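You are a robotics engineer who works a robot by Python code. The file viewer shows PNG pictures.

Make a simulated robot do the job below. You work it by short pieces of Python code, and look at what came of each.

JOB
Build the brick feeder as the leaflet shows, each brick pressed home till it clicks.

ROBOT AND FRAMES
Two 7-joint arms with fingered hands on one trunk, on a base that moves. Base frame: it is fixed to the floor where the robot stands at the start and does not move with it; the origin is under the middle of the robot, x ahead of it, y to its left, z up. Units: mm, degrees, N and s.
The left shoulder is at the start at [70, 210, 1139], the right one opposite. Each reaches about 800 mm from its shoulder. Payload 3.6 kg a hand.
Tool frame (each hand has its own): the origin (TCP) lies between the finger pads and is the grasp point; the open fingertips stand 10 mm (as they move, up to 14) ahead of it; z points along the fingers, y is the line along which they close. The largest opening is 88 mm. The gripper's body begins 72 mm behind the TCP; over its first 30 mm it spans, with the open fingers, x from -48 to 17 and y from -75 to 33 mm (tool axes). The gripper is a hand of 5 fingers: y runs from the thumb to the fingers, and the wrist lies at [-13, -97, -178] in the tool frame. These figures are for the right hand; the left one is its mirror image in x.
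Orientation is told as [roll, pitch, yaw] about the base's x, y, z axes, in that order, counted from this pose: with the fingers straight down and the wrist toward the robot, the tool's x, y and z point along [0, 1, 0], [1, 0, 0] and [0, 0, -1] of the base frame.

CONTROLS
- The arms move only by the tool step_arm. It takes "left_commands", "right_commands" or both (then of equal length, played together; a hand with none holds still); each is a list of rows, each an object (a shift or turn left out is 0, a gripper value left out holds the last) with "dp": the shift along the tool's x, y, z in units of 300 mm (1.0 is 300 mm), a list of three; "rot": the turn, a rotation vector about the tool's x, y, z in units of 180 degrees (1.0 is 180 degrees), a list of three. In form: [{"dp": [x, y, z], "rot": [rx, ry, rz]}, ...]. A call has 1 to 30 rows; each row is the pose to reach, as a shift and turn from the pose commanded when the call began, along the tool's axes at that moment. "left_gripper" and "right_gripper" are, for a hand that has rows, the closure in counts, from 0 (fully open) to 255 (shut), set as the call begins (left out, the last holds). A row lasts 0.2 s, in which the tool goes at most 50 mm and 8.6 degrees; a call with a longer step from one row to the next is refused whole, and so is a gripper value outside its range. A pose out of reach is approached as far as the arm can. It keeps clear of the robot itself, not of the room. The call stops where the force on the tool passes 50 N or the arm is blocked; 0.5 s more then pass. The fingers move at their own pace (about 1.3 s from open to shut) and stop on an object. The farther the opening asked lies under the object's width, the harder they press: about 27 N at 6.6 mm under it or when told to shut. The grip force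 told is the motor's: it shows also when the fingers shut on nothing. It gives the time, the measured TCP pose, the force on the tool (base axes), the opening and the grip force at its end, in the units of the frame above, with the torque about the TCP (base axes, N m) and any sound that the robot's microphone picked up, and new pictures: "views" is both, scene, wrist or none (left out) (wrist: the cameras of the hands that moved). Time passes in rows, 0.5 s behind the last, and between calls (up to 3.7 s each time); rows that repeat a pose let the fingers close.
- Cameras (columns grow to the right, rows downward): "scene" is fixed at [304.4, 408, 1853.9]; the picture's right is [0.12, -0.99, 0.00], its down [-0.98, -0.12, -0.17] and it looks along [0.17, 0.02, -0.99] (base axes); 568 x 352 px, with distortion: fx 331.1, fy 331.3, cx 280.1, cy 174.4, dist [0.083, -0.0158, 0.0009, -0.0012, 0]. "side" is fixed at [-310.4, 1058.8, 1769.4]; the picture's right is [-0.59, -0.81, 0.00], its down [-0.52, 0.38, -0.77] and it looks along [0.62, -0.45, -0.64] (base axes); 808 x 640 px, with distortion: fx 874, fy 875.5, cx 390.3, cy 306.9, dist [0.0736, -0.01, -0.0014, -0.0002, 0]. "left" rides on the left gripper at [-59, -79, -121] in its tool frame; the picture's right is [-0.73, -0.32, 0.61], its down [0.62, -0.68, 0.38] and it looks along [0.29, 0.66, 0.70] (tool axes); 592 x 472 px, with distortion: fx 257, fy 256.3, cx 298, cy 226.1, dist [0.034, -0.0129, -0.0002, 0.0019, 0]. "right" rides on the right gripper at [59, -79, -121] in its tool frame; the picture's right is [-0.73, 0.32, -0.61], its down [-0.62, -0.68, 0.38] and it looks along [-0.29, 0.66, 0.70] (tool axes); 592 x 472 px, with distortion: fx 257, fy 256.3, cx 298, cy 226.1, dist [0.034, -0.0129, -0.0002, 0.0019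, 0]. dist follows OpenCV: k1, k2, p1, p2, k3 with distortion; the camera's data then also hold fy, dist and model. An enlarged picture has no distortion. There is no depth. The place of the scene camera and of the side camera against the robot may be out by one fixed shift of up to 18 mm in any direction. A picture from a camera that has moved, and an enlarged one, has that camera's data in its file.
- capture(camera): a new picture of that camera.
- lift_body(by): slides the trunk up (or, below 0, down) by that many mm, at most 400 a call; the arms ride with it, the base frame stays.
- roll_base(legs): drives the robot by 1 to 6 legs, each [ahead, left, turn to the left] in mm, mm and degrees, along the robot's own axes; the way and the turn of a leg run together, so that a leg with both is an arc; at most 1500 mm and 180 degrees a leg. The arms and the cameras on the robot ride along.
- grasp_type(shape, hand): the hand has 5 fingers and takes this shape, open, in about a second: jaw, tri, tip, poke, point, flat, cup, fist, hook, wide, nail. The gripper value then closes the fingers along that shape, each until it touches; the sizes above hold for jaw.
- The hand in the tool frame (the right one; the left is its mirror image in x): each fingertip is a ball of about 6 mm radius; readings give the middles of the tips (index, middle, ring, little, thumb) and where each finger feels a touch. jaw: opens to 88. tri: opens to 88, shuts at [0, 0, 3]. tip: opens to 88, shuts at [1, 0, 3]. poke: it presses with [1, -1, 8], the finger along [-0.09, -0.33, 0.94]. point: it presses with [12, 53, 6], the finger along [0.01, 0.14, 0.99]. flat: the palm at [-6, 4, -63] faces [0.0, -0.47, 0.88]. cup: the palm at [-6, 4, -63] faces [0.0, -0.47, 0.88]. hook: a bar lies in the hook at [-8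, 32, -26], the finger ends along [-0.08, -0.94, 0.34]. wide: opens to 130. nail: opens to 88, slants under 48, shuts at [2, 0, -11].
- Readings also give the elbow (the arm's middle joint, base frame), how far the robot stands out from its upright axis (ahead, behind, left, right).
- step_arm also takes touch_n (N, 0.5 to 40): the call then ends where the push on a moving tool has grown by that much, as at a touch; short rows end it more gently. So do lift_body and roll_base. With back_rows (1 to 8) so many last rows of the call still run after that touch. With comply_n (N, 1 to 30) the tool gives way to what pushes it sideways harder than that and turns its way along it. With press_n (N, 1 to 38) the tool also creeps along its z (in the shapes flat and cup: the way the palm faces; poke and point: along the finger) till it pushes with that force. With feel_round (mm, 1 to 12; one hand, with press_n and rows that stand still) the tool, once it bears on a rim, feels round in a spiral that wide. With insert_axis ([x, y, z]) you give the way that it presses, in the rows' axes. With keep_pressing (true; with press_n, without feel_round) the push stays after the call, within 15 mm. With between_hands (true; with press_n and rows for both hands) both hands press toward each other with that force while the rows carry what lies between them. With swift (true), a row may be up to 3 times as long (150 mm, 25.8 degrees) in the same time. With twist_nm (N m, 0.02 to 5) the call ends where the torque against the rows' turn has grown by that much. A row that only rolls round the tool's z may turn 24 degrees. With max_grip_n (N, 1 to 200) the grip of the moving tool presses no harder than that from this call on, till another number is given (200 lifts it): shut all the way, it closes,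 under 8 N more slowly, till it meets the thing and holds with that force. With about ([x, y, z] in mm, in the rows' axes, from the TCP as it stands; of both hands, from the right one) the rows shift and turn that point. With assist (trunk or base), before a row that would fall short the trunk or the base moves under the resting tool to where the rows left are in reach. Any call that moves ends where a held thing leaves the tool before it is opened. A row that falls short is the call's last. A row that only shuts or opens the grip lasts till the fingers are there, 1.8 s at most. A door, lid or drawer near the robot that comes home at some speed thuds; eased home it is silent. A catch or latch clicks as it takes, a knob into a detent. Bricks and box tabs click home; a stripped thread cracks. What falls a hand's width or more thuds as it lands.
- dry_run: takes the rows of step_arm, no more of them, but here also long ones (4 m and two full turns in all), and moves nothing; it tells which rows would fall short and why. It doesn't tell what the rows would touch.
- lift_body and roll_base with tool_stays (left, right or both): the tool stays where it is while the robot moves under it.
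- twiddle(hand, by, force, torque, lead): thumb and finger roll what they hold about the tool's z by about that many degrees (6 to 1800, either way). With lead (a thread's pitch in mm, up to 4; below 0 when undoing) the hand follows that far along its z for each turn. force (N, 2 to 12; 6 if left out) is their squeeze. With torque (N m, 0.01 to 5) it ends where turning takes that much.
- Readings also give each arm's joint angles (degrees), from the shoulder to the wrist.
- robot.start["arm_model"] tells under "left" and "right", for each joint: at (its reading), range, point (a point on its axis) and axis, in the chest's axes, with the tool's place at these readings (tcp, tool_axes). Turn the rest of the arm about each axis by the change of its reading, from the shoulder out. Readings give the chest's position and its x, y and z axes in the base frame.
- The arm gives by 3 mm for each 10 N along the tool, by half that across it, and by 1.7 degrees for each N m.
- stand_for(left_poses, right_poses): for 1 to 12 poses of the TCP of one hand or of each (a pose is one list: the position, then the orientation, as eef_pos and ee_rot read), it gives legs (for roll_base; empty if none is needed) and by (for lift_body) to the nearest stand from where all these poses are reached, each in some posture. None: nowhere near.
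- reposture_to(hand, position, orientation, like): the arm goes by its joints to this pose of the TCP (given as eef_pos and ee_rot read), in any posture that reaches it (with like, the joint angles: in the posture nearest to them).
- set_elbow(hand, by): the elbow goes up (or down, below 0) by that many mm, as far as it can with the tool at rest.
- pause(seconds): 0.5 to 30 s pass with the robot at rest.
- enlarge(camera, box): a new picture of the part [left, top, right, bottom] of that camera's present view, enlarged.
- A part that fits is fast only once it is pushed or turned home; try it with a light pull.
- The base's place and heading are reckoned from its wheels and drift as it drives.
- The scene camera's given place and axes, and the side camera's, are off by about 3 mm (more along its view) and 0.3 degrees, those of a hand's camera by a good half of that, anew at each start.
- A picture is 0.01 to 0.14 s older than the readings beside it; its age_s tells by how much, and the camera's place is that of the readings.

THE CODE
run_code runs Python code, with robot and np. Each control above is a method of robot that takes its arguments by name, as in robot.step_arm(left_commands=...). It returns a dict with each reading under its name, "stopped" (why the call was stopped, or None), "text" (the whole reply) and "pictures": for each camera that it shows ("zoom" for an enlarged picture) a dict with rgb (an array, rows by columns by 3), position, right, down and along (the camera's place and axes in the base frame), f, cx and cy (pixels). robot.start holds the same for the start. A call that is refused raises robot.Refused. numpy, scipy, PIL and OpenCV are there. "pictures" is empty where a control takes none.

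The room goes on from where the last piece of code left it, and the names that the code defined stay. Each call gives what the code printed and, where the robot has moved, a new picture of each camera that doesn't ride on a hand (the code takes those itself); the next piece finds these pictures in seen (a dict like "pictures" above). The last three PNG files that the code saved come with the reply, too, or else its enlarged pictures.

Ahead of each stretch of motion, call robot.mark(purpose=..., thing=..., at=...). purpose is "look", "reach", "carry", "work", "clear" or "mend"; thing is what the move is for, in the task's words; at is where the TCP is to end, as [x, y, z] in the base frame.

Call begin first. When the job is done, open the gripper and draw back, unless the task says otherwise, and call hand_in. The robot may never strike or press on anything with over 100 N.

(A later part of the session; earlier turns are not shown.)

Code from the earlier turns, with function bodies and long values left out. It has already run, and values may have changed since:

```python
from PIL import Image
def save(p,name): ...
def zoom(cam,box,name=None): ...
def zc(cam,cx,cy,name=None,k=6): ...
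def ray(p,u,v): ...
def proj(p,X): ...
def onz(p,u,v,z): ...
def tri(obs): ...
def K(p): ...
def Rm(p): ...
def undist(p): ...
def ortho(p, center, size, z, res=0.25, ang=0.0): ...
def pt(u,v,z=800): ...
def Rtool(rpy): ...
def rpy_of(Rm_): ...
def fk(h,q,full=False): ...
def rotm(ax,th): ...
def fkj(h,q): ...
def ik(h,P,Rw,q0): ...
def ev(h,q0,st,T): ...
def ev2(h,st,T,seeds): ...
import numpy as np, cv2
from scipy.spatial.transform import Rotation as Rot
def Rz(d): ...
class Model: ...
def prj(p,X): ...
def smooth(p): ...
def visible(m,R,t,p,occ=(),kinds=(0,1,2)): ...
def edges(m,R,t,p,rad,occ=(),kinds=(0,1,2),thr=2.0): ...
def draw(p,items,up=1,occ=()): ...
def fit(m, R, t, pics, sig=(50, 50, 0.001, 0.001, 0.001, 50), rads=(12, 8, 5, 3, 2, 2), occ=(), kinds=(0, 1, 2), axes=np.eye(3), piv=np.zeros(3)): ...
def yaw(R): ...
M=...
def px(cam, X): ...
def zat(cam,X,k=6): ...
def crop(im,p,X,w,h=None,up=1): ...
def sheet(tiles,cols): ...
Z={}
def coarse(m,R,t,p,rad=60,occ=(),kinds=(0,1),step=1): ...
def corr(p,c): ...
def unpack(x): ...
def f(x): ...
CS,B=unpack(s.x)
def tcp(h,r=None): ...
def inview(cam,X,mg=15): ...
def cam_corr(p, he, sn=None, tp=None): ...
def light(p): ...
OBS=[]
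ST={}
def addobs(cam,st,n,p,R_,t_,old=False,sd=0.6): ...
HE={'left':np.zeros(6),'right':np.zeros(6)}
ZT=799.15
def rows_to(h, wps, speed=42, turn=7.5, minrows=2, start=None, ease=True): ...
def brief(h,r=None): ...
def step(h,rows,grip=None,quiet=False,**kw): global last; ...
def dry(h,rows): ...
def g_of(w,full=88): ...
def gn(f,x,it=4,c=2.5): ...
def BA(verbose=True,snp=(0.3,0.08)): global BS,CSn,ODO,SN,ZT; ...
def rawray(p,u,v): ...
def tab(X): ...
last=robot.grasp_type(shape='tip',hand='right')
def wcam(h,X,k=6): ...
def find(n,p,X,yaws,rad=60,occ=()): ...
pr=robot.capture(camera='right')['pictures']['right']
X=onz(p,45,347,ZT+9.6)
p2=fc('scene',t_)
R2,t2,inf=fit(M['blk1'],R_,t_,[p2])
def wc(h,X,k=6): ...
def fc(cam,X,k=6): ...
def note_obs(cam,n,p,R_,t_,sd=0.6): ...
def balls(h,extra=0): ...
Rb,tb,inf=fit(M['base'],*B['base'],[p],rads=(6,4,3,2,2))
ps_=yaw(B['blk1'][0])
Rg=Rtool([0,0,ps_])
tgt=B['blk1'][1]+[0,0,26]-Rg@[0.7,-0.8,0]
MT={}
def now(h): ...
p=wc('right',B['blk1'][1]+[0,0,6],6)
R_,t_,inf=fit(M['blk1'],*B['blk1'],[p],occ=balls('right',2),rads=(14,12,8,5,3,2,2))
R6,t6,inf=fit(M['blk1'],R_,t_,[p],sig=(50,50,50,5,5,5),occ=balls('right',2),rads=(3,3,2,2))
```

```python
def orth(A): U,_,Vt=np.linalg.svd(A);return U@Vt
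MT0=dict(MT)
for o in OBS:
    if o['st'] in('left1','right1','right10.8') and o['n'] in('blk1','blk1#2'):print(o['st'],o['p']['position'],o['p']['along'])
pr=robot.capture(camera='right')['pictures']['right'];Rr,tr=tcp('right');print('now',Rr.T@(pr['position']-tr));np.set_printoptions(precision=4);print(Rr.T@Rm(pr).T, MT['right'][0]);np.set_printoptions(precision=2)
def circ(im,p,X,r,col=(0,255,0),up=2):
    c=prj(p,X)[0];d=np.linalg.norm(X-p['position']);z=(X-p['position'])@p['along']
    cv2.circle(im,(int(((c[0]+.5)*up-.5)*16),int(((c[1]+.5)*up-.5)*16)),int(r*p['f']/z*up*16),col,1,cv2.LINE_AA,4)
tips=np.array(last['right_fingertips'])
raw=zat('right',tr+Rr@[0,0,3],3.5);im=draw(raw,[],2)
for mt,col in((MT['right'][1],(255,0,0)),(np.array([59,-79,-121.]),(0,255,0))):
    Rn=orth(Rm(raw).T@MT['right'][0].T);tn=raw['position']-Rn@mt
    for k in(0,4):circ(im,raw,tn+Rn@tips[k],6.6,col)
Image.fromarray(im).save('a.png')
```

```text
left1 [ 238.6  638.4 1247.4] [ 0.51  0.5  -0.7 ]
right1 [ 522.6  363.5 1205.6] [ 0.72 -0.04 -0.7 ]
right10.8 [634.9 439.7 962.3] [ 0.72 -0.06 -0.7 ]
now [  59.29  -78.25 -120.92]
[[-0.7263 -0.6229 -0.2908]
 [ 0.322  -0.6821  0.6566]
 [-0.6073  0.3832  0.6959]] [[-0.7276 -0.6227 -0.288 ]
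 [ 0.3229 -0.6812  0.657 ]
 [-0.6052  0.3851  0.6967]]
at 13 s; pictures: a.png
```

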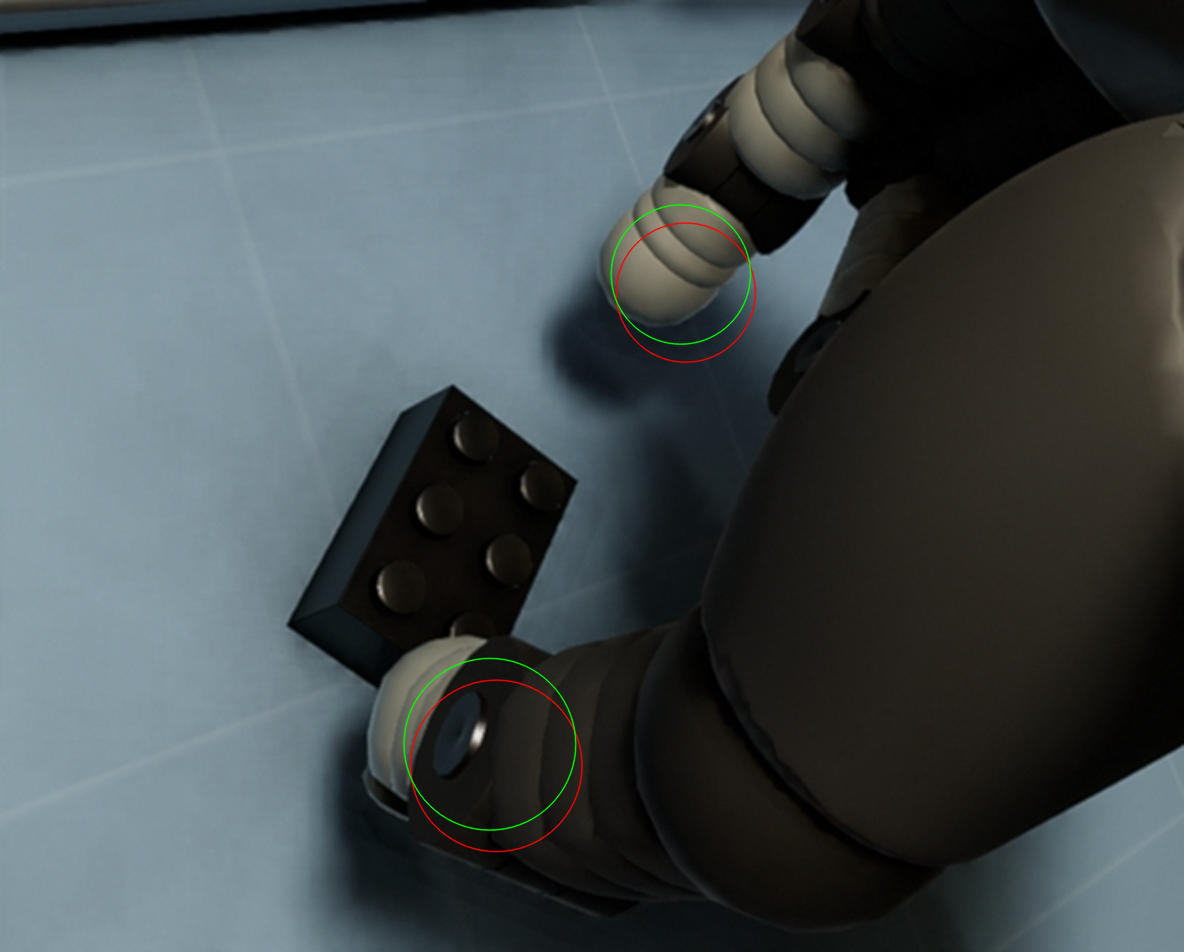

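```python
Rm_nom={'right':orth((MT0['right'][0]+Rr.T@Rm(pr).T)/2)}
Rm_nom['left']=orth(np.diag([-1,1,1])@Rm_nom['right']@np.diag([-1,1,1]));print(Rm_nom['left'].T,MT0['left'][0].T)
tm_nom={'right':np.array([59.3,-78.6,-121.]),'left':np.array([-59.3,-78.6,-121.])}
DM={'right':np.array([2.0,0.85,0.]),'left':np.zeros(3)}
def pic(h,X,k=6):
    # picture in the frame of the nominal tool pose, with the camera's mount corrected
    raw=zat(h,X,k);p=cam_corr(raw,np.r_[DM[h],HE[h][3:]*0]);p['raw']=light(raw)
    Rn=orth(Rm(raw).T@Rm_nom[h].T);p['tool']=(Rn,raw['position']-Rn@tm_nom[h]);return p
def tipballs(h,p,r=(7.5,9.5)):
    Rn,tn=p['tool'];tp=np.array(last[h+'_fingertips']);o=[('ball',tn+Rn@tp[0],r[0])]
    for s_ in (0,4,8,12,16,20,25,30): o.append(('ball',tn+Rn@(tp[4]+[0,-.35*s_,-s_]),r[1]+s_*.06))
    return o
p=pic('right',B['blk1'][1]+[0,0,6]);t_,s_=coarse(M['blk1'],*B['blk1'],p,rad=40,occ=tipballs('right',p))
R_,t_,inf=fit(M['blk1'],B['blk1'][0],t_,[p],occ=tipballs('right',p),sig=(50,50,2,.2,.2,50));print(t_,yaw(R_),inf)
Rn,tn=p['tool'];print('tool',tn,rpy_of(Rn),'brick in tool',Rn.T@(t_-tn))
Rg=Rtool([0,0,yaw(R_)]);goal=t_+[0,0,9.7]-Rg@[0,-0.4,0]
rows=rows_to('right',[(goal+[0,0,3],Rg)],speed=5,start=p['tool'],ease=False)
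for k in range(1,11): rows+=rows_to('right',[(goal+[0,0,3-0.55*k],Rg)],start=p['tool'],minrows=1)[-1:]
print(goal,len(rows))
r=step('right',rows,touch_n=2,views='wrist');pr=r['pictures']['right'];Rr,tr=tcp('right');print('mount',Rr.T@(pr['position']-tr));print((Rr.T@Rm(pr).T*100))
print(r['text'])
```

```text
[[-0.73 -0.32  0.61]
 [ 0.62 -0.68  0.38]
 [ 0.29  0.66  0.7 ]] [[-0.73 -0.32  0.61]
 [ 0.62 -0.68  0.38]
 [ 0.29  0.66  0.69]]
[635.48 438.69 799.65] 60.67406242956566 {'x': array([-0.29,  0.02,  0.53, -0.04, -0.09, -0.23]), 'n': 167, 'inl': 0.83, 'sd': array([0.27, 0.14, 0.42, 0.19, 0.18, 0.21])}
tool [637.85 441.65 825.71] [-0.28 -0.3  61.06] brick in tool [ 0.77 -3.87 26.03]
[635.68 439.04 809.35] 13
t 15.5 stop stopped in row 10 (right hand): the force on the tool changed by as much as was asked; the commanded pose now lies on the row's line, as far along as the tool got pos [631.3, 438.9, 809.7] rot [0.3, 0.2, 60.4] F [-0.4, 0.0, -0.2] M [-0.01, -0.01, 0.0] gap 35.4 grip 0.1
  tips [[0.2, 23.7, 3.4], [-7.5, -2.7, -40.3], [-21.2, -6.5, -46.0], [-30.5, -6.7, -51.1], [-0.5, -25.0, 2.7]] q [81.2, 6.5, -117.1, 78.8, 49.1, -35.2, 61.7]
   right joints allow a turn about the tool's z of [90.0, -10.0]
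   stopped in row 10 (right hand) the force on the tool changed by as much as was asked; the commanded pose now lies on the row's line, as far along as the tool got
mount [  57.65  -78.01 -121.03]
[[-72.57 -62.34 -29.12]
 [ 32.1  -68.11  65.81]
 [-60.86  38.41  69.44]]
time: 15.5
left_eef_pos: [292.4, 720.6, 1126.7]
left_ee_rot: [0.0, -0.1, 20.7]
left_wrist_force: [0.6, -0.6, 1.3]
left_moment: [0.01, -0.01, -0.02]
left_finger_gap: 87.6
left_grasp_force: 0.1
left_shape: jaw
left_fingertips: [[-4.1, 48.6, 1.4], [9.4, 49.9, 2.4], [22.5, 50.0, 0.3], [36.5, 48.1, -15.4], [-0.2, -50.1, 0.6]]
left_joint angles: [58.9, 130.7, -53.3, 124.3, 113.1, -51.6, -0.4]
left_elbow: [-67.6, 565.4, 1301.4]
right_eef_pos: [631.3, 438.9, 809.7]
right_ee_rot: [0.3, 0.2, 60.4]
right_wrist_force: [-0.4, 0.0, -0.2]
right_moment: [-0.01, -0.01, 0.0]
right_finger_gap: 35.4
right_grasp_force: 0.1
right_shape: tip
right_fingertips: [[0.2, 23.7, 3.4], [-7.5, -2.7, -40.3], [-21.2, -6.5, -46.0], [-30.5, -6.7, -51.1], [-0.5, -25.0, 2.7]]
right_joint angles: [81.2, 6.5, -117.1, 78.8, 49.1, -35.2, 61.7]
right_elbow: [592.8, 91.5, 1131.5]
right joints allow a turn about the tool's z of: [90.0, -10.0]
trunk travel left (down, up): [-729.0, 211.0]
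robot x, y, heading: [169.8, 163.7, 20.6]
stands out: [580.0, 267.0, 548.0, 290.0]
chest position: [170.0, 166.5, 1192.9]
chest axes: [[0.9354, 0.3536, -0.0019], [-0.3536, 0.9354, -0.0017], [0.0011, 0.0022, 1.0]]
stopped in row 10 (right hand): the force on the tool changed by as much as was asked; the commanded pose now lies on the row's line, as far along as the tool got
at 16 s; pictures: scene, side, 312_zoom.png
```

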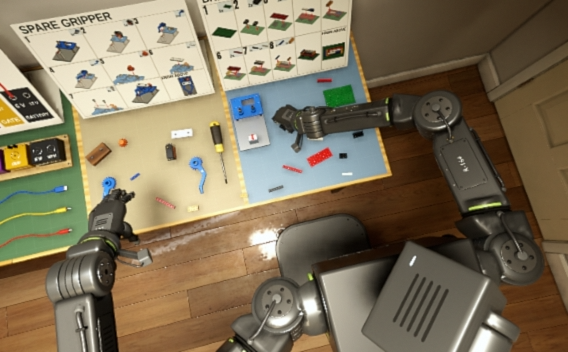

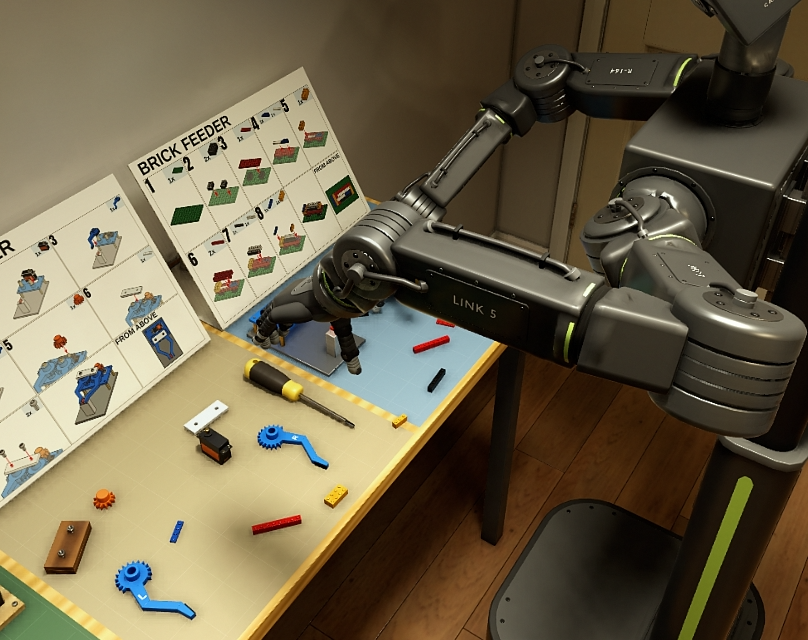

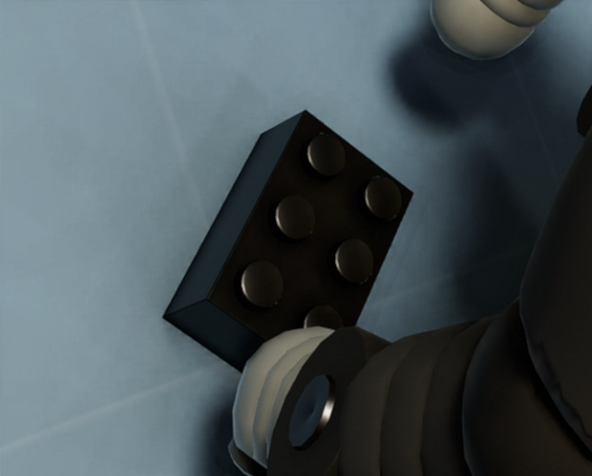

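```python
def look(h,n,R_,t_,k=6,sig=(50,50,2,.25,.25,50),name='a.png',occ=(),rad=40,dz=5):
    p=pic(h,t_+[0,0,dz],k);oc=tipballs(h,p)+list(occ)
    if rad: t_,s_=coarse(M[n],R_,t_,p,rad=rad,occ=oc)
    R_,t_,inf=fit(M[n],R_,t_,[p],occ=oc,sig=sig,rads=(10,8,5,3,2,2));Rn,tn=p['tool']
    print(n,t_,round(yaw(R_),2),inf);print('  tool',tn,rpy_of(Rn),'in tool',Rn.T@(t_-tn),'rel yaw',round(yaw(R_)-rpy_of(Rn)[2],2))
    if name:
        im=draw(p,[(M[n],R_,t_)],2,occ=oc);tp=np.array(last[h+'_fingertips'])
        circ(im,p,tn+Rn@tp[0],6);circ(im,p,tn+Rn@tp[4],7);Image.fromarray(im).save(name)
    return R_,t_,p
R_,t_,p=look('right','blk1',R_,t_,k=5)
```

```text
blk1 [634.42 438.6  799.15] 60.43 {'x': array([ 0.47,  0.16, -0.49, -0.01, -0.08, -0.25]), 'n': 193, 'inl': 0.84, 'sd': array([0.32, 0.17, 0.43, 0.22, 0.23, 0.24])}
  tool [633.4  438.64 810.01] [ 0.17  0.08 60.38] in tool [-0.94  0.48 10.85] rel yaw 0.05
at 16 s; pictures: a.png
```

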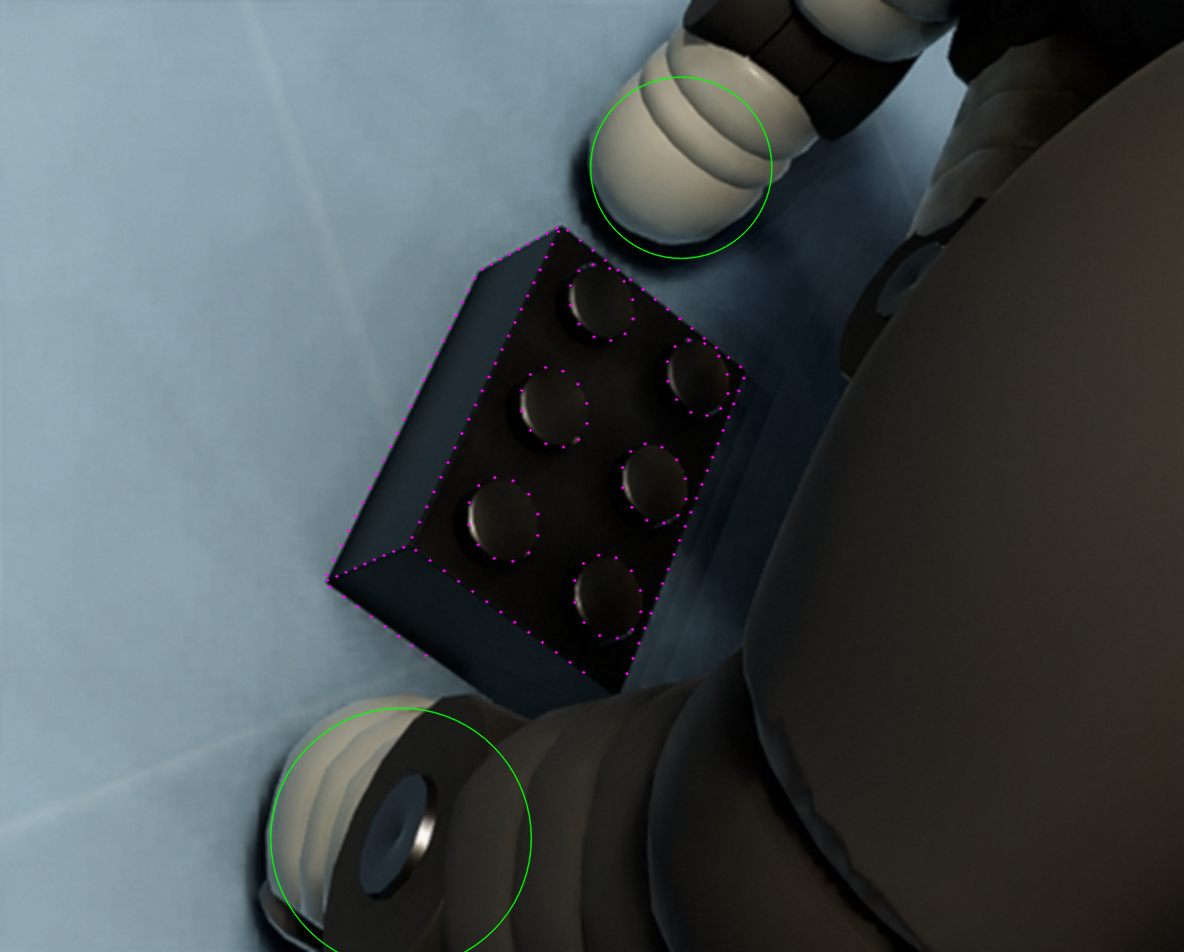

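```python
def rel(h,d,rot=(0,0,0),n=1,hold=0,**kw):
    rows=[dict(dp=(np.array(d,float)*(k+1)/n/300).tolist(),rot=(np.array(rot,float)*(k+1)/n/180).tolist()) for k in range(n)]
    return step(h,rows+rows[-1:]*hold,**kw)
rel('right',[-1.2,0.5,-1.3],n=2,quiet=True)
rel('right',[0,0,0],n=1,grip=255,max_grip_n=25)
R_,t_,p=look('right','blk1',R_,t_,k=5,sig=(50,50,2,3,3,50))
```

```text
t 17.9 stop None pos [634.1, 439.3, 810.8] rot [0.2, 0.2, 60.4] F [0.3, -0.2, -0.2] M [0.03, 0.05, -0.03] gap 15.0 grip 25.1
  tips [[1.1, 13.6, 2.4], [-6.7, -2.9, -45.6], [-20.4, -6.3, -51.1], [-31.4, -7.1, -56.6], [-0.4, -15.4, 2.0]] q [81.3, 6.5, -117.1, 78.4, 49.7, -34.9, 61.1]
   left_mean force [-0.08, -0.13, 0.13]
   right_mean force [-0.01, -0.25, -0.06]
   right_touch [[-0.4, 10.7, 2.9], None, None, None, [0.2, -12.8, 2.3]]
   right joints allow a turn about the tool's z of [90.0, -10.0]
blk1 [635.14 439.75 799.44] 62.85 {'x': array([ 0.08, -0.04,  0.28, -1.16, -0.11,  2.43]), 'n': 120, 'inl': 0.88, 'sd': array([0.56, 0.37, 0.71, 0.92, 0.72, 0.38])}
  tool [635.79 439.18 811.04] [ 0.14  0.16 60.51] in tool [ 0.82  0.22 11.61] rel yaw 2.35
at 18 s; pictures: scene, side, a.png
```

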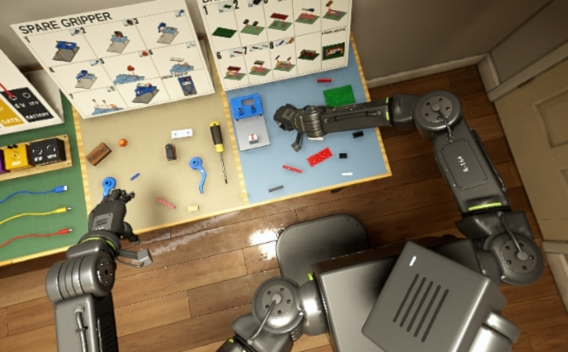

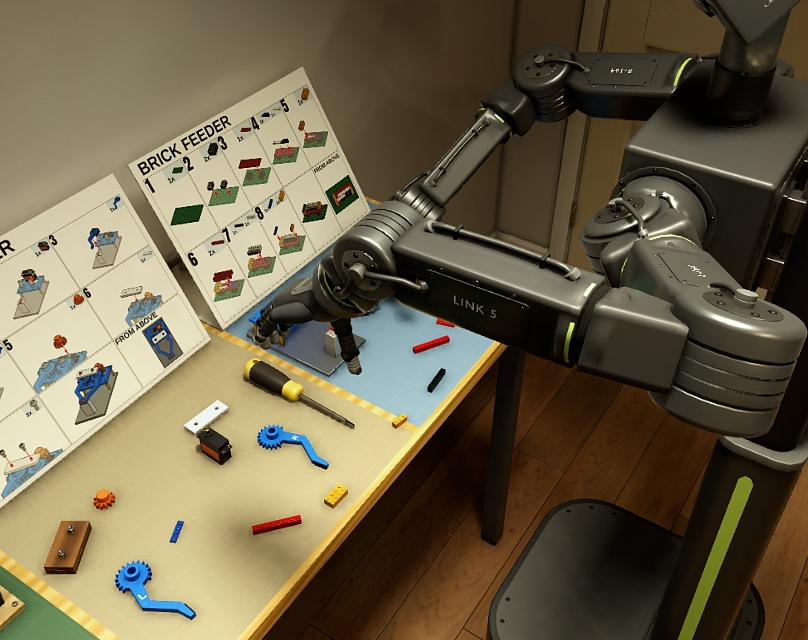

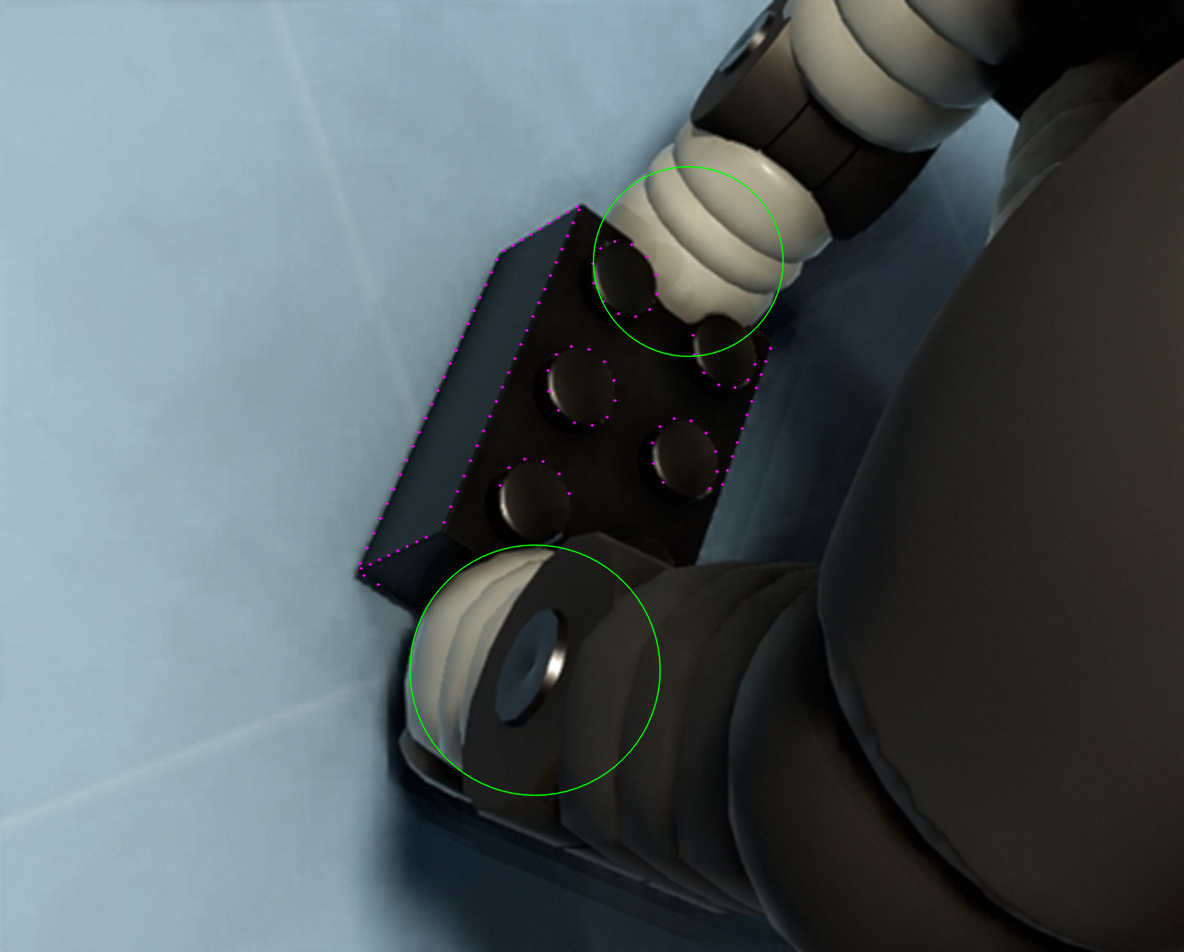

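```python
def inhand(R_,t_,p): Rn,tn=p['tool'];return Rn.T@R_,Rn.T@(t_-tn)
G=inhand(R_,t_,p)
# places in the plate's frame: centre i, j, underside height above the table, turn
PL=dict(blk1=(3,3.5,3.2,90),blk2=(9,3.5,3.2,90),red=(6,4,12.8,0),slope=(9,3.5,16,0),tile=(5,3.5,16,0),y24=(2,4,16,90),r8a=(7,2.5,16,0),r8b=(7,4.5,16,0),b6=(7,2.5,25.6,0),w6=(7,4.5,25.6,0),bpl=(1.5,4,25.6,90),y3=(10.5,3.5,25.6,90))
def place(n,base=None,flip=False,dz=0):
    Rb,tb=base or B['base'];i,j,z,a=PL[n]
    return Rb@Rz(a+180*flip),tb+Rb@np.array([(i-6)*8,(j-4)*8,z+dz])
def tool_for(Rt,tt,G,level=False):
    if level: # keep the tool upright
        Ru=Rtool([0,0,0]);Rn=Rtool([0,0,yaw(Rt)-yaw(Ru@G[0])])
    else: Rn=Rt@G[0].T
    return Rn,tt-Rn@G[1]
Rt,tt=place('blk1',dz=10);Rn,tn=tool_for(Rt,tt,G,True);print(tn,rpy_of(Rn))
robot.mark(purpose='carry',thing='black 2x3 brick',at=(tn-[0,0,10]).tolist())
R1,t1=p['tool']
rows=rows_to('right',[(t1+[0,0,8],R1)],start=p['tool'],speed=4,ease=False)
rows+=rows_to('right',[(t1+[0,0,35],R1),(tn+[0,0,22],Rn),(tn,Rn)],start=p['tool'],speed=30)[1:]
print(len(rows));step('right',rows)
save(robot.capture(camera='right')['pictures']['right'],'b.png')
p=pic('right',B['base'][1]+[0,0,5],2.4);Rn,tn=p['tool'];Image.fromarray(draw(p,[(M['base'],*B['base']),(M['blk1'],Rn@G[0],tn+Rn@G[1],(255,255,0))],2)).save('a.png')
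```

```text
[748.38 291.33 823.92] [ 0.    0.   17.94]
12
t 20.9 stop None pos [747.8, 289.7, 825.7] rot [-0.2, 0.3, 18.1] F [-0.2, 0.1, 0.1] M [0.01, 0.03, 0.0] gap 14.9 grip 24.7
  tips [[0.0, 13.9, 2.5], [-7.0, -1.9, -50.0], [-21.1, -3.7, -55.4], [-30.5, -4.9, -59.1], [-0.4, -15.4, 2.0]] q [82.0, 25.5, -113.5, 87.6, 40.9, -55.7, 90.1]
   right_touch [[0.5, 11.6, 3.0], None, None, None, [-0.4, -13.5, 1.8]]
   right joints allow a turn about the tool's z of [80.0, -40.0]
at 21 s; pictures: scene, side, b.png, a.png
```

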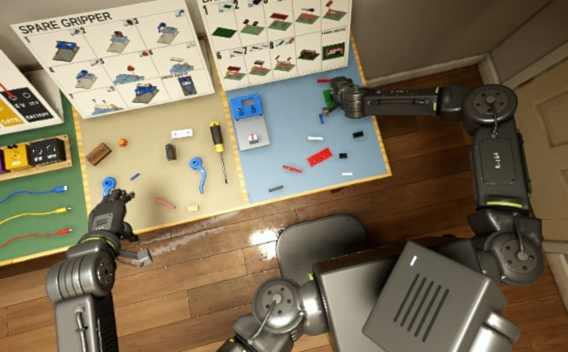

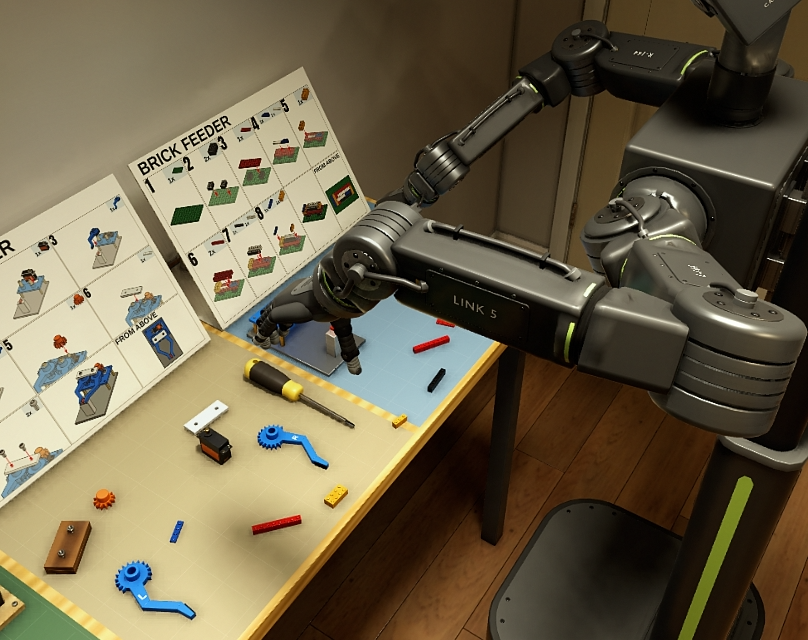

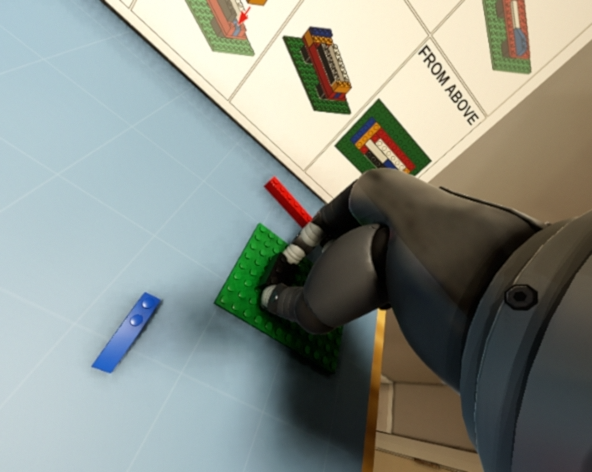

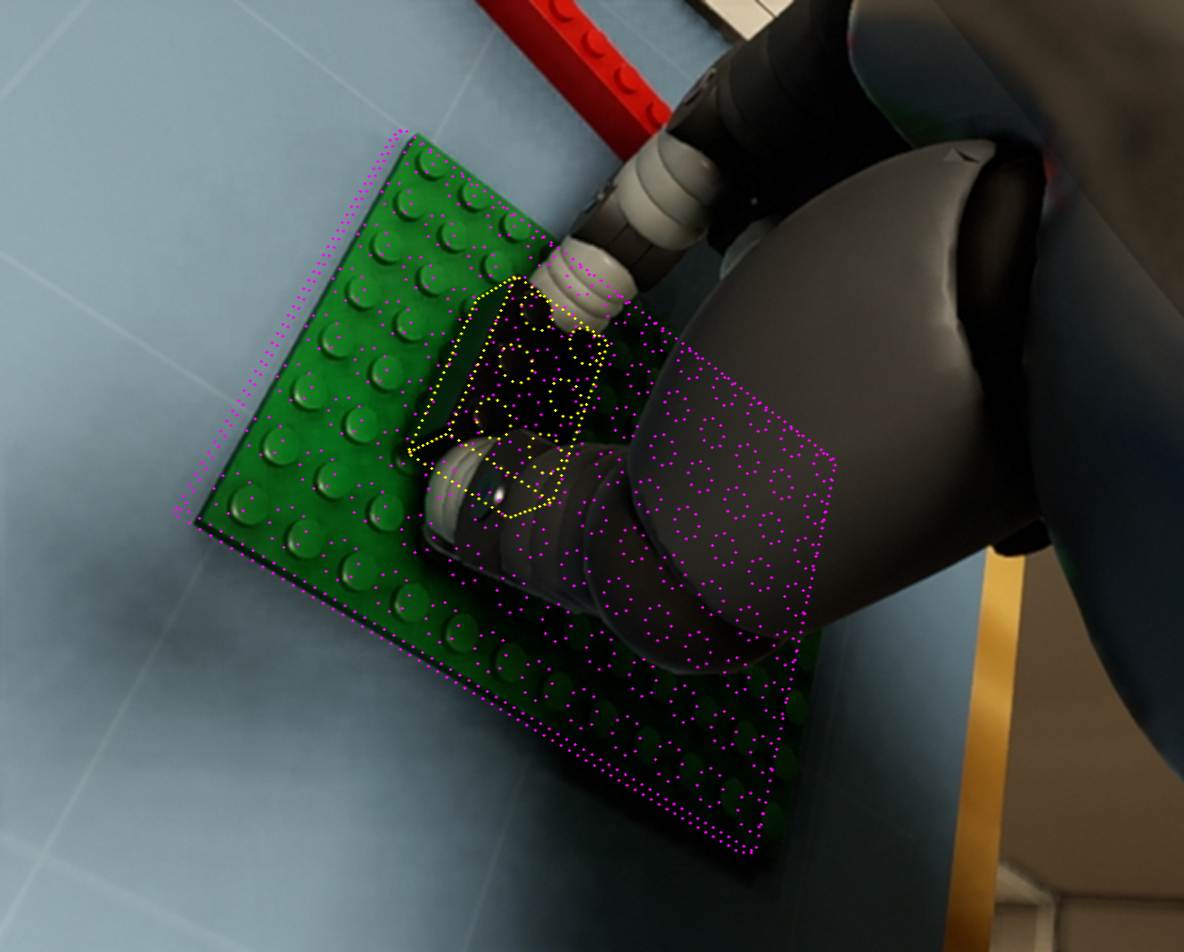

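```python
poly=np.array([(615,430),(640,360),(700,270),(690,225),(640,270),(560,240),(600,170),(660,110),(760,-10),(1000,-400),(2500,-400),(2500,1500),(1184,800),(1050,580),(1000,565),(835,640),(775,680),(680,685),(590,620),(570,530)],float)
POLY=((poly+.5)/2-.5-[p['cx'],p['cy']])/p['f']
def handmask(h,p):
    P=POLY*([1,1] if h=='right' else [-1,1])*p['f']+[p['cx'],p['cy']]
    m=np.zeros(p['rgb'].shape[:2],np.uint8);cv2.fillPoly(m,[P.round().astype(np.int32)],1);return m>0
def pic(h,X,k=6):
    raw=zat(h,X,k);p=cam_corr(raw,np.r_[DM[h],0,0,0]);p['raw']=light(raw)
    Rn=orth(Rm(raw).T@Rm_nom[h].T);p['tool']=(Rn,raw['position']-Rn@tm_nom[h]);p['mask']=handmask(h,p);return p
class Asm:
    # several bricks fixed to each other, in the plate's frame
    def __init__(s,names):
        s.parts=[(M['base'],np.eye(3),np.zeros(3))]+[(M[n],)+place(n,(np.eye(3),np.zeros(3))) for n in names]
        P=[];T=[];K_=[]
        for k,(m,R,t) in enumerate(s.parts):
            X=m.P@R.T+t;ok=np.ones(len(X),bool)
            for k2,(m2,R2,t2) in enumerate(s.parts):
                if k2!=k:
                    Y=(X-t2)@R2;ok&=~np.all([Y@n<d-.05 for n,d in m2.planes],axis=0)
            P.append(X[ok]);T.append((m.T@R.T)[ok]);K_.append(np.where((m.K==0)&(k>0),1,m.K)[ok])
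        s.P=np.vstack(P);s.T=np.vstack(T);s.K=np.concatenate(K_);s.nx,s.ny,s.h=12,8,3.2
    def hides(s,P,c,eps=0.08):
        h=np.zeros(len(P),bool)
        for m,R,t in s.parts: h|=m.hides((P-t)@R,R.T@(c-t),eps)
        return h
DONE=[];A=Asm(DONE)
def fitbase(h,occ_extra=(),k0=2.4,name='a.png',rad=25,held=None,tiles=((-32,-18),(-32,18),(0,-20),(30,-20),(0,18),(30,18)),sig=(50,50,3,.4,.4,50)):
    Rb,tb=B['base'];p0=pic(h,tb+[0,0,8],k0);oc=tipballs(h,p0)+list(occ_extra)
    if held: oc.append((M[held[0]],p0['tool'][0]@held[1][0],p0['tool'][1]+p0['tool'][0]@held[1][1]))
    if rad: tb,s_=coarse(A,Rb,tb,p0,rad=rad,occ=oc)
    Rb,tb,inf=fit(A,Rb,tb,[p0],occ=oc,sig=sig,rads=(5,4,3,2,2))
    ps=[pic(h,tb+Rb@np.array([x,y,8.]),5) for x,y in tiles]
    Rb,tb,inf=fit(A,Rb,tb,ps,occ=oc,sig=sig,rads=(4,3,2,2));print('base',tb,round(yaw(Rb)+90,2),'tilt',Rb[:,2]*57.3,inf)
    B['base']=(Rb,tb)
    if name: Image.fromarray(draw(p0,[(A,Rb,tb)],2,occ=oc)).save(name)
    return Rb,tb,p0
def fitheld(h,n,G,k=6,sig=(3,3,.7,3,3,5),name='b.png',rads=(12,8,5,3,2,2),tiles=(0,)):
    Rn,tn=now2(h);R_,t_=Rn@G[0],tn+Rn@G[1]
    ps=[pic(h,t_+R_@np.array([x,0,M[n].h*.6]),k) for x in tiles];p=ps[0];oc=tipballs(h,p)
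    R_,t_,inf=fit(M[n],R_,t_,ps,occ=oc,sig=sig,rads=rads,axes=Rn,piv=np.array([0,0,M[n].h*.7]));G2=inhand(R_,t_,p)
    print(n,'in hand',G2[1],'tilt in tool',G2[0][:,2]*57.3,inf)
    if name: Image.fromarray(np.hstack([draw(q,[(M[n],R_,t_)],2 if len(ps)==1 else 1.4,occ=oc) for q in ps])).save(name)
    return G2,R_,t_
def now2(h):
    raw=robot.capture(camera=h)['pictures'][h];Rn=orth(Rm(raw).T@Rm_nom[h].T);return Rn,raw['position']-Rn@tm_nom[h]
def offset(n,R_,t_):
    Rb,tb=B['base'];o=[]
    for fl in(0,1):
        Rt,tt=place(n,flip=fl);o.append((np.degrees(Rot.from_matrix(Rb.T@R_@Rt.T@Rb).as_rotvec()),Rb.T@(t_-tt),fl))
    o=min(o,key=lambda v:np.linalg.norm(v[0]));print(n,'off place (i,j,z) mm',o[1],'turn',o[0]);return o
Rb,tb,p0=fitbase('right',held=('blk1',G))
G2,R_,t_=fitheld('right','blk1',G);offset('blk1',R_,t_);print(G[1])
```

```text
base [760.48 269.01 801.74] 20.56 tilt [-0.09  0.17 57.3 ] {'x': array([ 0.05, -0.05,  0.  ,  0.  , -0.01,  0.01]), 'n': 1239, 'inl': 0.81, 'sd': array([0.07, 0.04, 0.09, 0.07, 0.11, 0.05])}
blk1 in hand [ 1.3   0.26 11.44] tilt in tool [  0.5    0.89 -57.29] {'x': array([ 0.42,  0.06, -0.17,  0.13,  0.47,  1.9 ]), 'n': 126, 'inl': 0.84, 'sd': array([0.2 , 0.34, 0.48, 0.73, 0.41, 0.27])}
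blk1 off place (i,j,z) mm [-1.14 -0.42 11.08] turn [-1.28 -0.61 -1.99]
[ 0.82  0.22 11.61]
at 21 s; pictures: a.png, b.png
```

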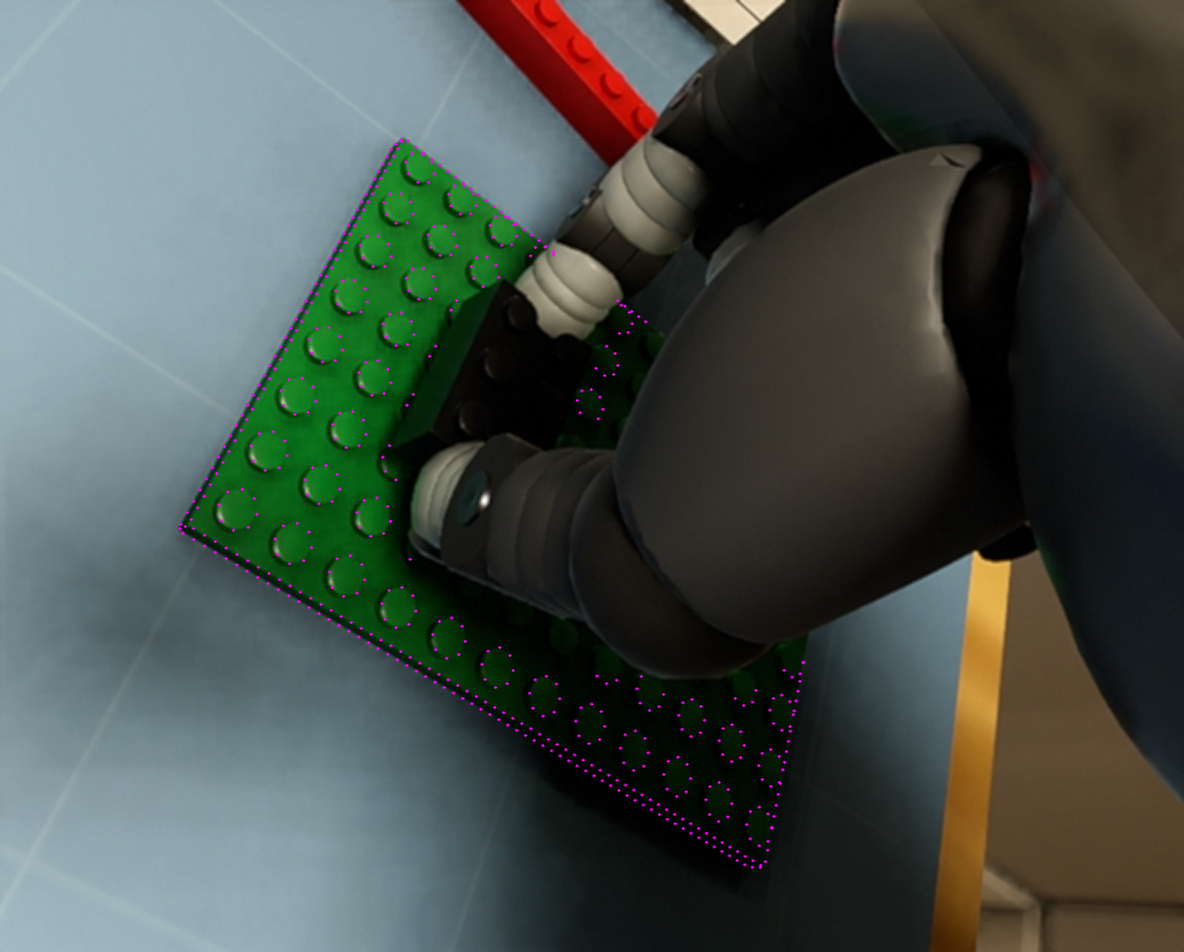

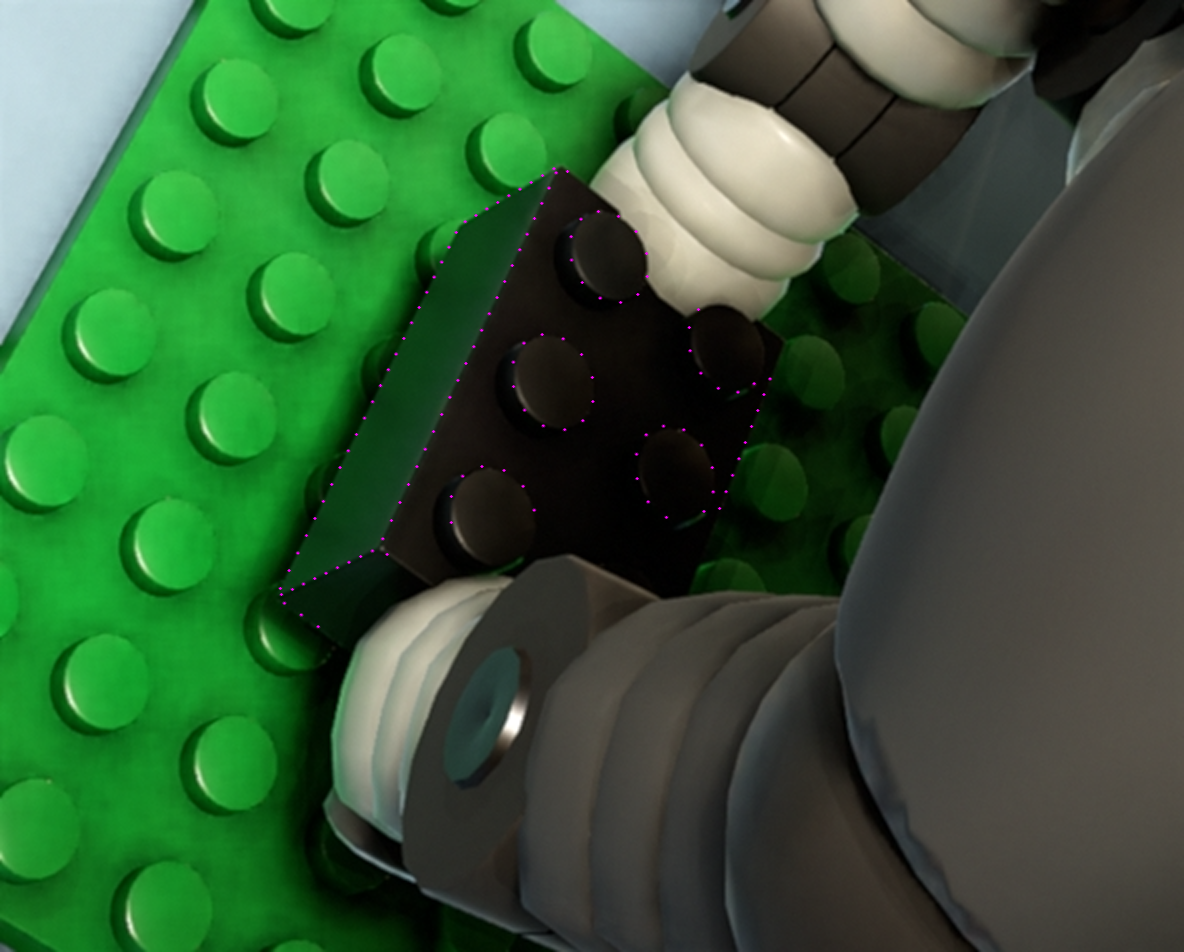

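```python
def correct(h,n,R_,t_,dz,tilt=0.5,speed=4,extra=(0,0,0),**kw):
    o=offset(n,R_,t_);Rb=B['base'][0];Rn,tn=now2(h)
    dR=Rot.from_rotvec(-Rb@np.radians(o[0]*[tilt,tilt,1])).as_matrix()
    tt=place(n,dz=dz)[1]+Rb@np.array(extra,float);Rg=dR@Rn;tg=tt-dR@(t_-tn)
    rows=rows_to(h,[(tg,Rg)],start=(Rn,tn),speed=speed,turn=4)
    return step(h,rows,**kw)
G=G2
correct('right','blk1',R_,t_,3.2)
Rb,tb,p0=fitbase('right',held=('blk1',G),name=None)
G,R_,t_=fitheld('right','blk1',G);offset('blk1',R_,t_)
```

```text
blk1 off place (i,j,z) mm [-1.14 -0.42 11.08] turn [-1.28 -0.61 -1.99]
t 22.3 stop None pos [747.9, 290.3, 819.6] rot [0.4, -0.8, 19.9] F [0.4, 0.2, 0.0] M [0.02, 0.0, -0.02] gap 14.6 grip 25.1
  tips [[0.0, 13.9, 2.5], [-7.0, -1.9, -50.0], [-21.1, -3.7, -55.4], [-30.5, -4.9, -59.1], [-0.4, -15.4, 2.0]] q [80.9, 26.1, -113.7, 87.5, 38.2, -53.6, 90.3]
   right_touch [[-0.6, 10.5, 3.3], None, None, None, [0.6, -12.6, 2.1]]
   right joints allow a turn about the tool's z of [90.0, -40.0]
base [760.59 269.23 801.15] 20.61 tilt [-0.16  0.09 57.3 ] {'x': array([ 0.04, -0.05,  0.02,  0.05, -0.04,  0.02]), 'n': 1165, 'inl': 0.8, 'sd': array([0.07, 0.03, 0.09, 0.07, 0.11, 0.05])}
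blk1 in hand [ 1.29  0.14 11.28] tilt in tool [  0.63   1.04 -57.29] {'x': array([ 0.01, -0.1 , -0.15,  0.14, -0.12, -0.09]), 'n': 128, 'inl': 0.84, 'sd': array([0.2 , 0.34, 0.47, 0.71, 0.43, 0.28])}
blk1 off place (i,j,z) mm [-0.7  -0.11  3.81] turn [-0.4  -0.22 -0.12]
at 22 s; pictures: scene, side, b.png
```

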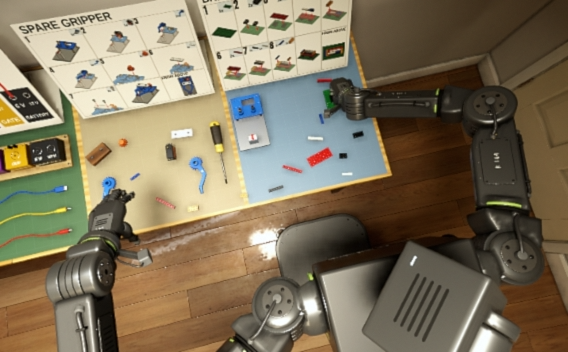

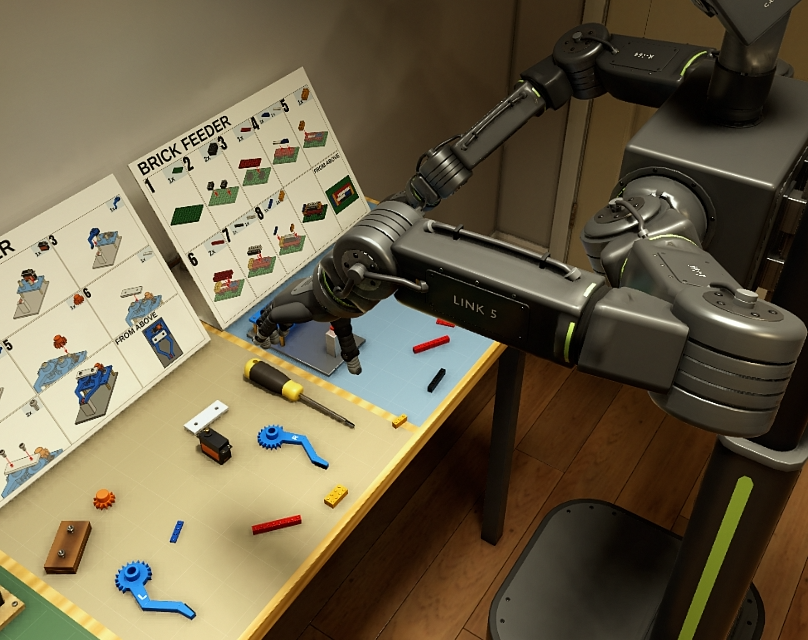

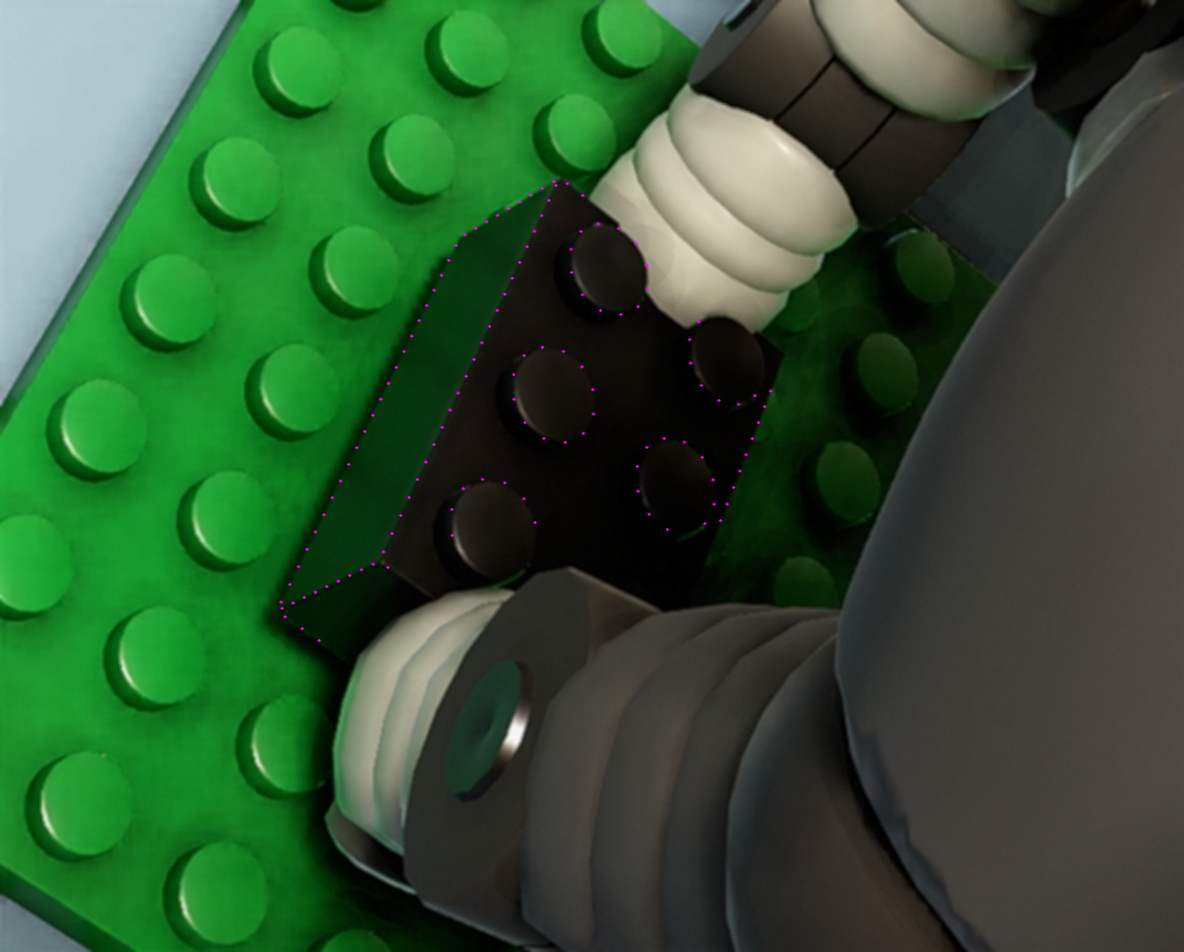

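```python
def seat(h,n,R_,t_,z0=2.8,z1=-1.5,dzs=0.6,touch=3,tilt=0.3,extra=(0,0,0)):
    o=offset(n,R_,t_);Rb=B['base'][0];Rn,tn=now2(h)
    dR=Rot.from_rotvec(-Rb@np.radians(o[0]*[tilt,tilt,1])).as_matrix();rows=[]
    def row(z):
        tg=place(n,dz=z)[1]+Rb@np.array(extra,float)-dR@(t_-tn)
        return dict(dp=(Rn.T@(tg-tn)/300).tolist(),rot=(Rn.T@Rot.from_matrix(dR).as_rotvec()/np.pi).tolist())
    z0=min(z0,o[1][2]-.3)
    rows=[row(z) for z in np.arange(z0,z1,-dzs)]
    return step(h,rows,touch_n=touch)
def both(h,n,name='b.png',**kw):
    global G
    fitbase(h,held=(n,G),name=None);G,R_,t_=fitheld(h,n,G,name=name,**kw);offset(n,R_,t_);return R_,t_
robot.mark(purpose='work',thing='black 2x3 brick',at=(now2('right')[1]-[0,0,4]).tolist())
seat('right','blk1',R_,t_)
R_,t_=both('right','blk1')
```

```text
blk1 off place (i,j,z) mm [-0.7  -0.11  3.81] turn [-0.4  -0.22 -0.12]
t 24.4 stop stopped in row 8 (right hand): the force on the tool changed by as much as was asked; the commanded pose now lies on the row's line, as far along as the tool got pos [749.1, 287.6, 814.8] rot [0.2, -0.7, 20.3] F [-0.5, -0.6, 2.0] M [0.03, 0.0, 0.06] gap 14.2 grip 24.6
  tips [[0.0, 13.9, 2.5], [-7.0, -1.9, -50.0], [-21.1, -3.7, -55.4], [-30.5, -4.9, -59.1], [0.8, -15.5, 2.2]] q [80.3, 26.2, -113.6, 86.9, 37.8, -52.8, 89.7]
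   right_touch [[0.5, 11.1, 2.5], None, None, None, [1.0, -13.5, 1.4]]
   right joints allow a turn about the tool's z of [90.0, -40.0]
   stopped in row 8 (right hand) the force on the tool changed by as much as was asked; the commanded pose now lies on the row's line, as far along as the tool got
base [759.78 268.84 800.38] 20.18 tilt [-0.07  0.18 57.3 ] {'x': array([ 0.02, -0.04,  0.04,  0.03,  0.03,  0.02]), 'n': 1102, 'inl': 0.76, 'sd': array([0.07, 0.03, 0.08, 0.07, 0.11, 0.05])}
blk1 in hand [ 1.88 -0.32 10.8 ] tilt in tool [  0.01   1.02 -57.29] {'x': array([ 0.51, -0.46, -0.49, -0.02,  0.6 ,  0.82]), 'n': 124, 'inl': 0.85, 'sd': array([0.22, 0.37, 0.52, 0.79, 0.48, 0.29])}
blk1 off place (i,j,z) mm [0.27 0.47 0.56] turn [-0.33  0.37 -0.12]
at 24 s; pictures: scene, side, b.png
```

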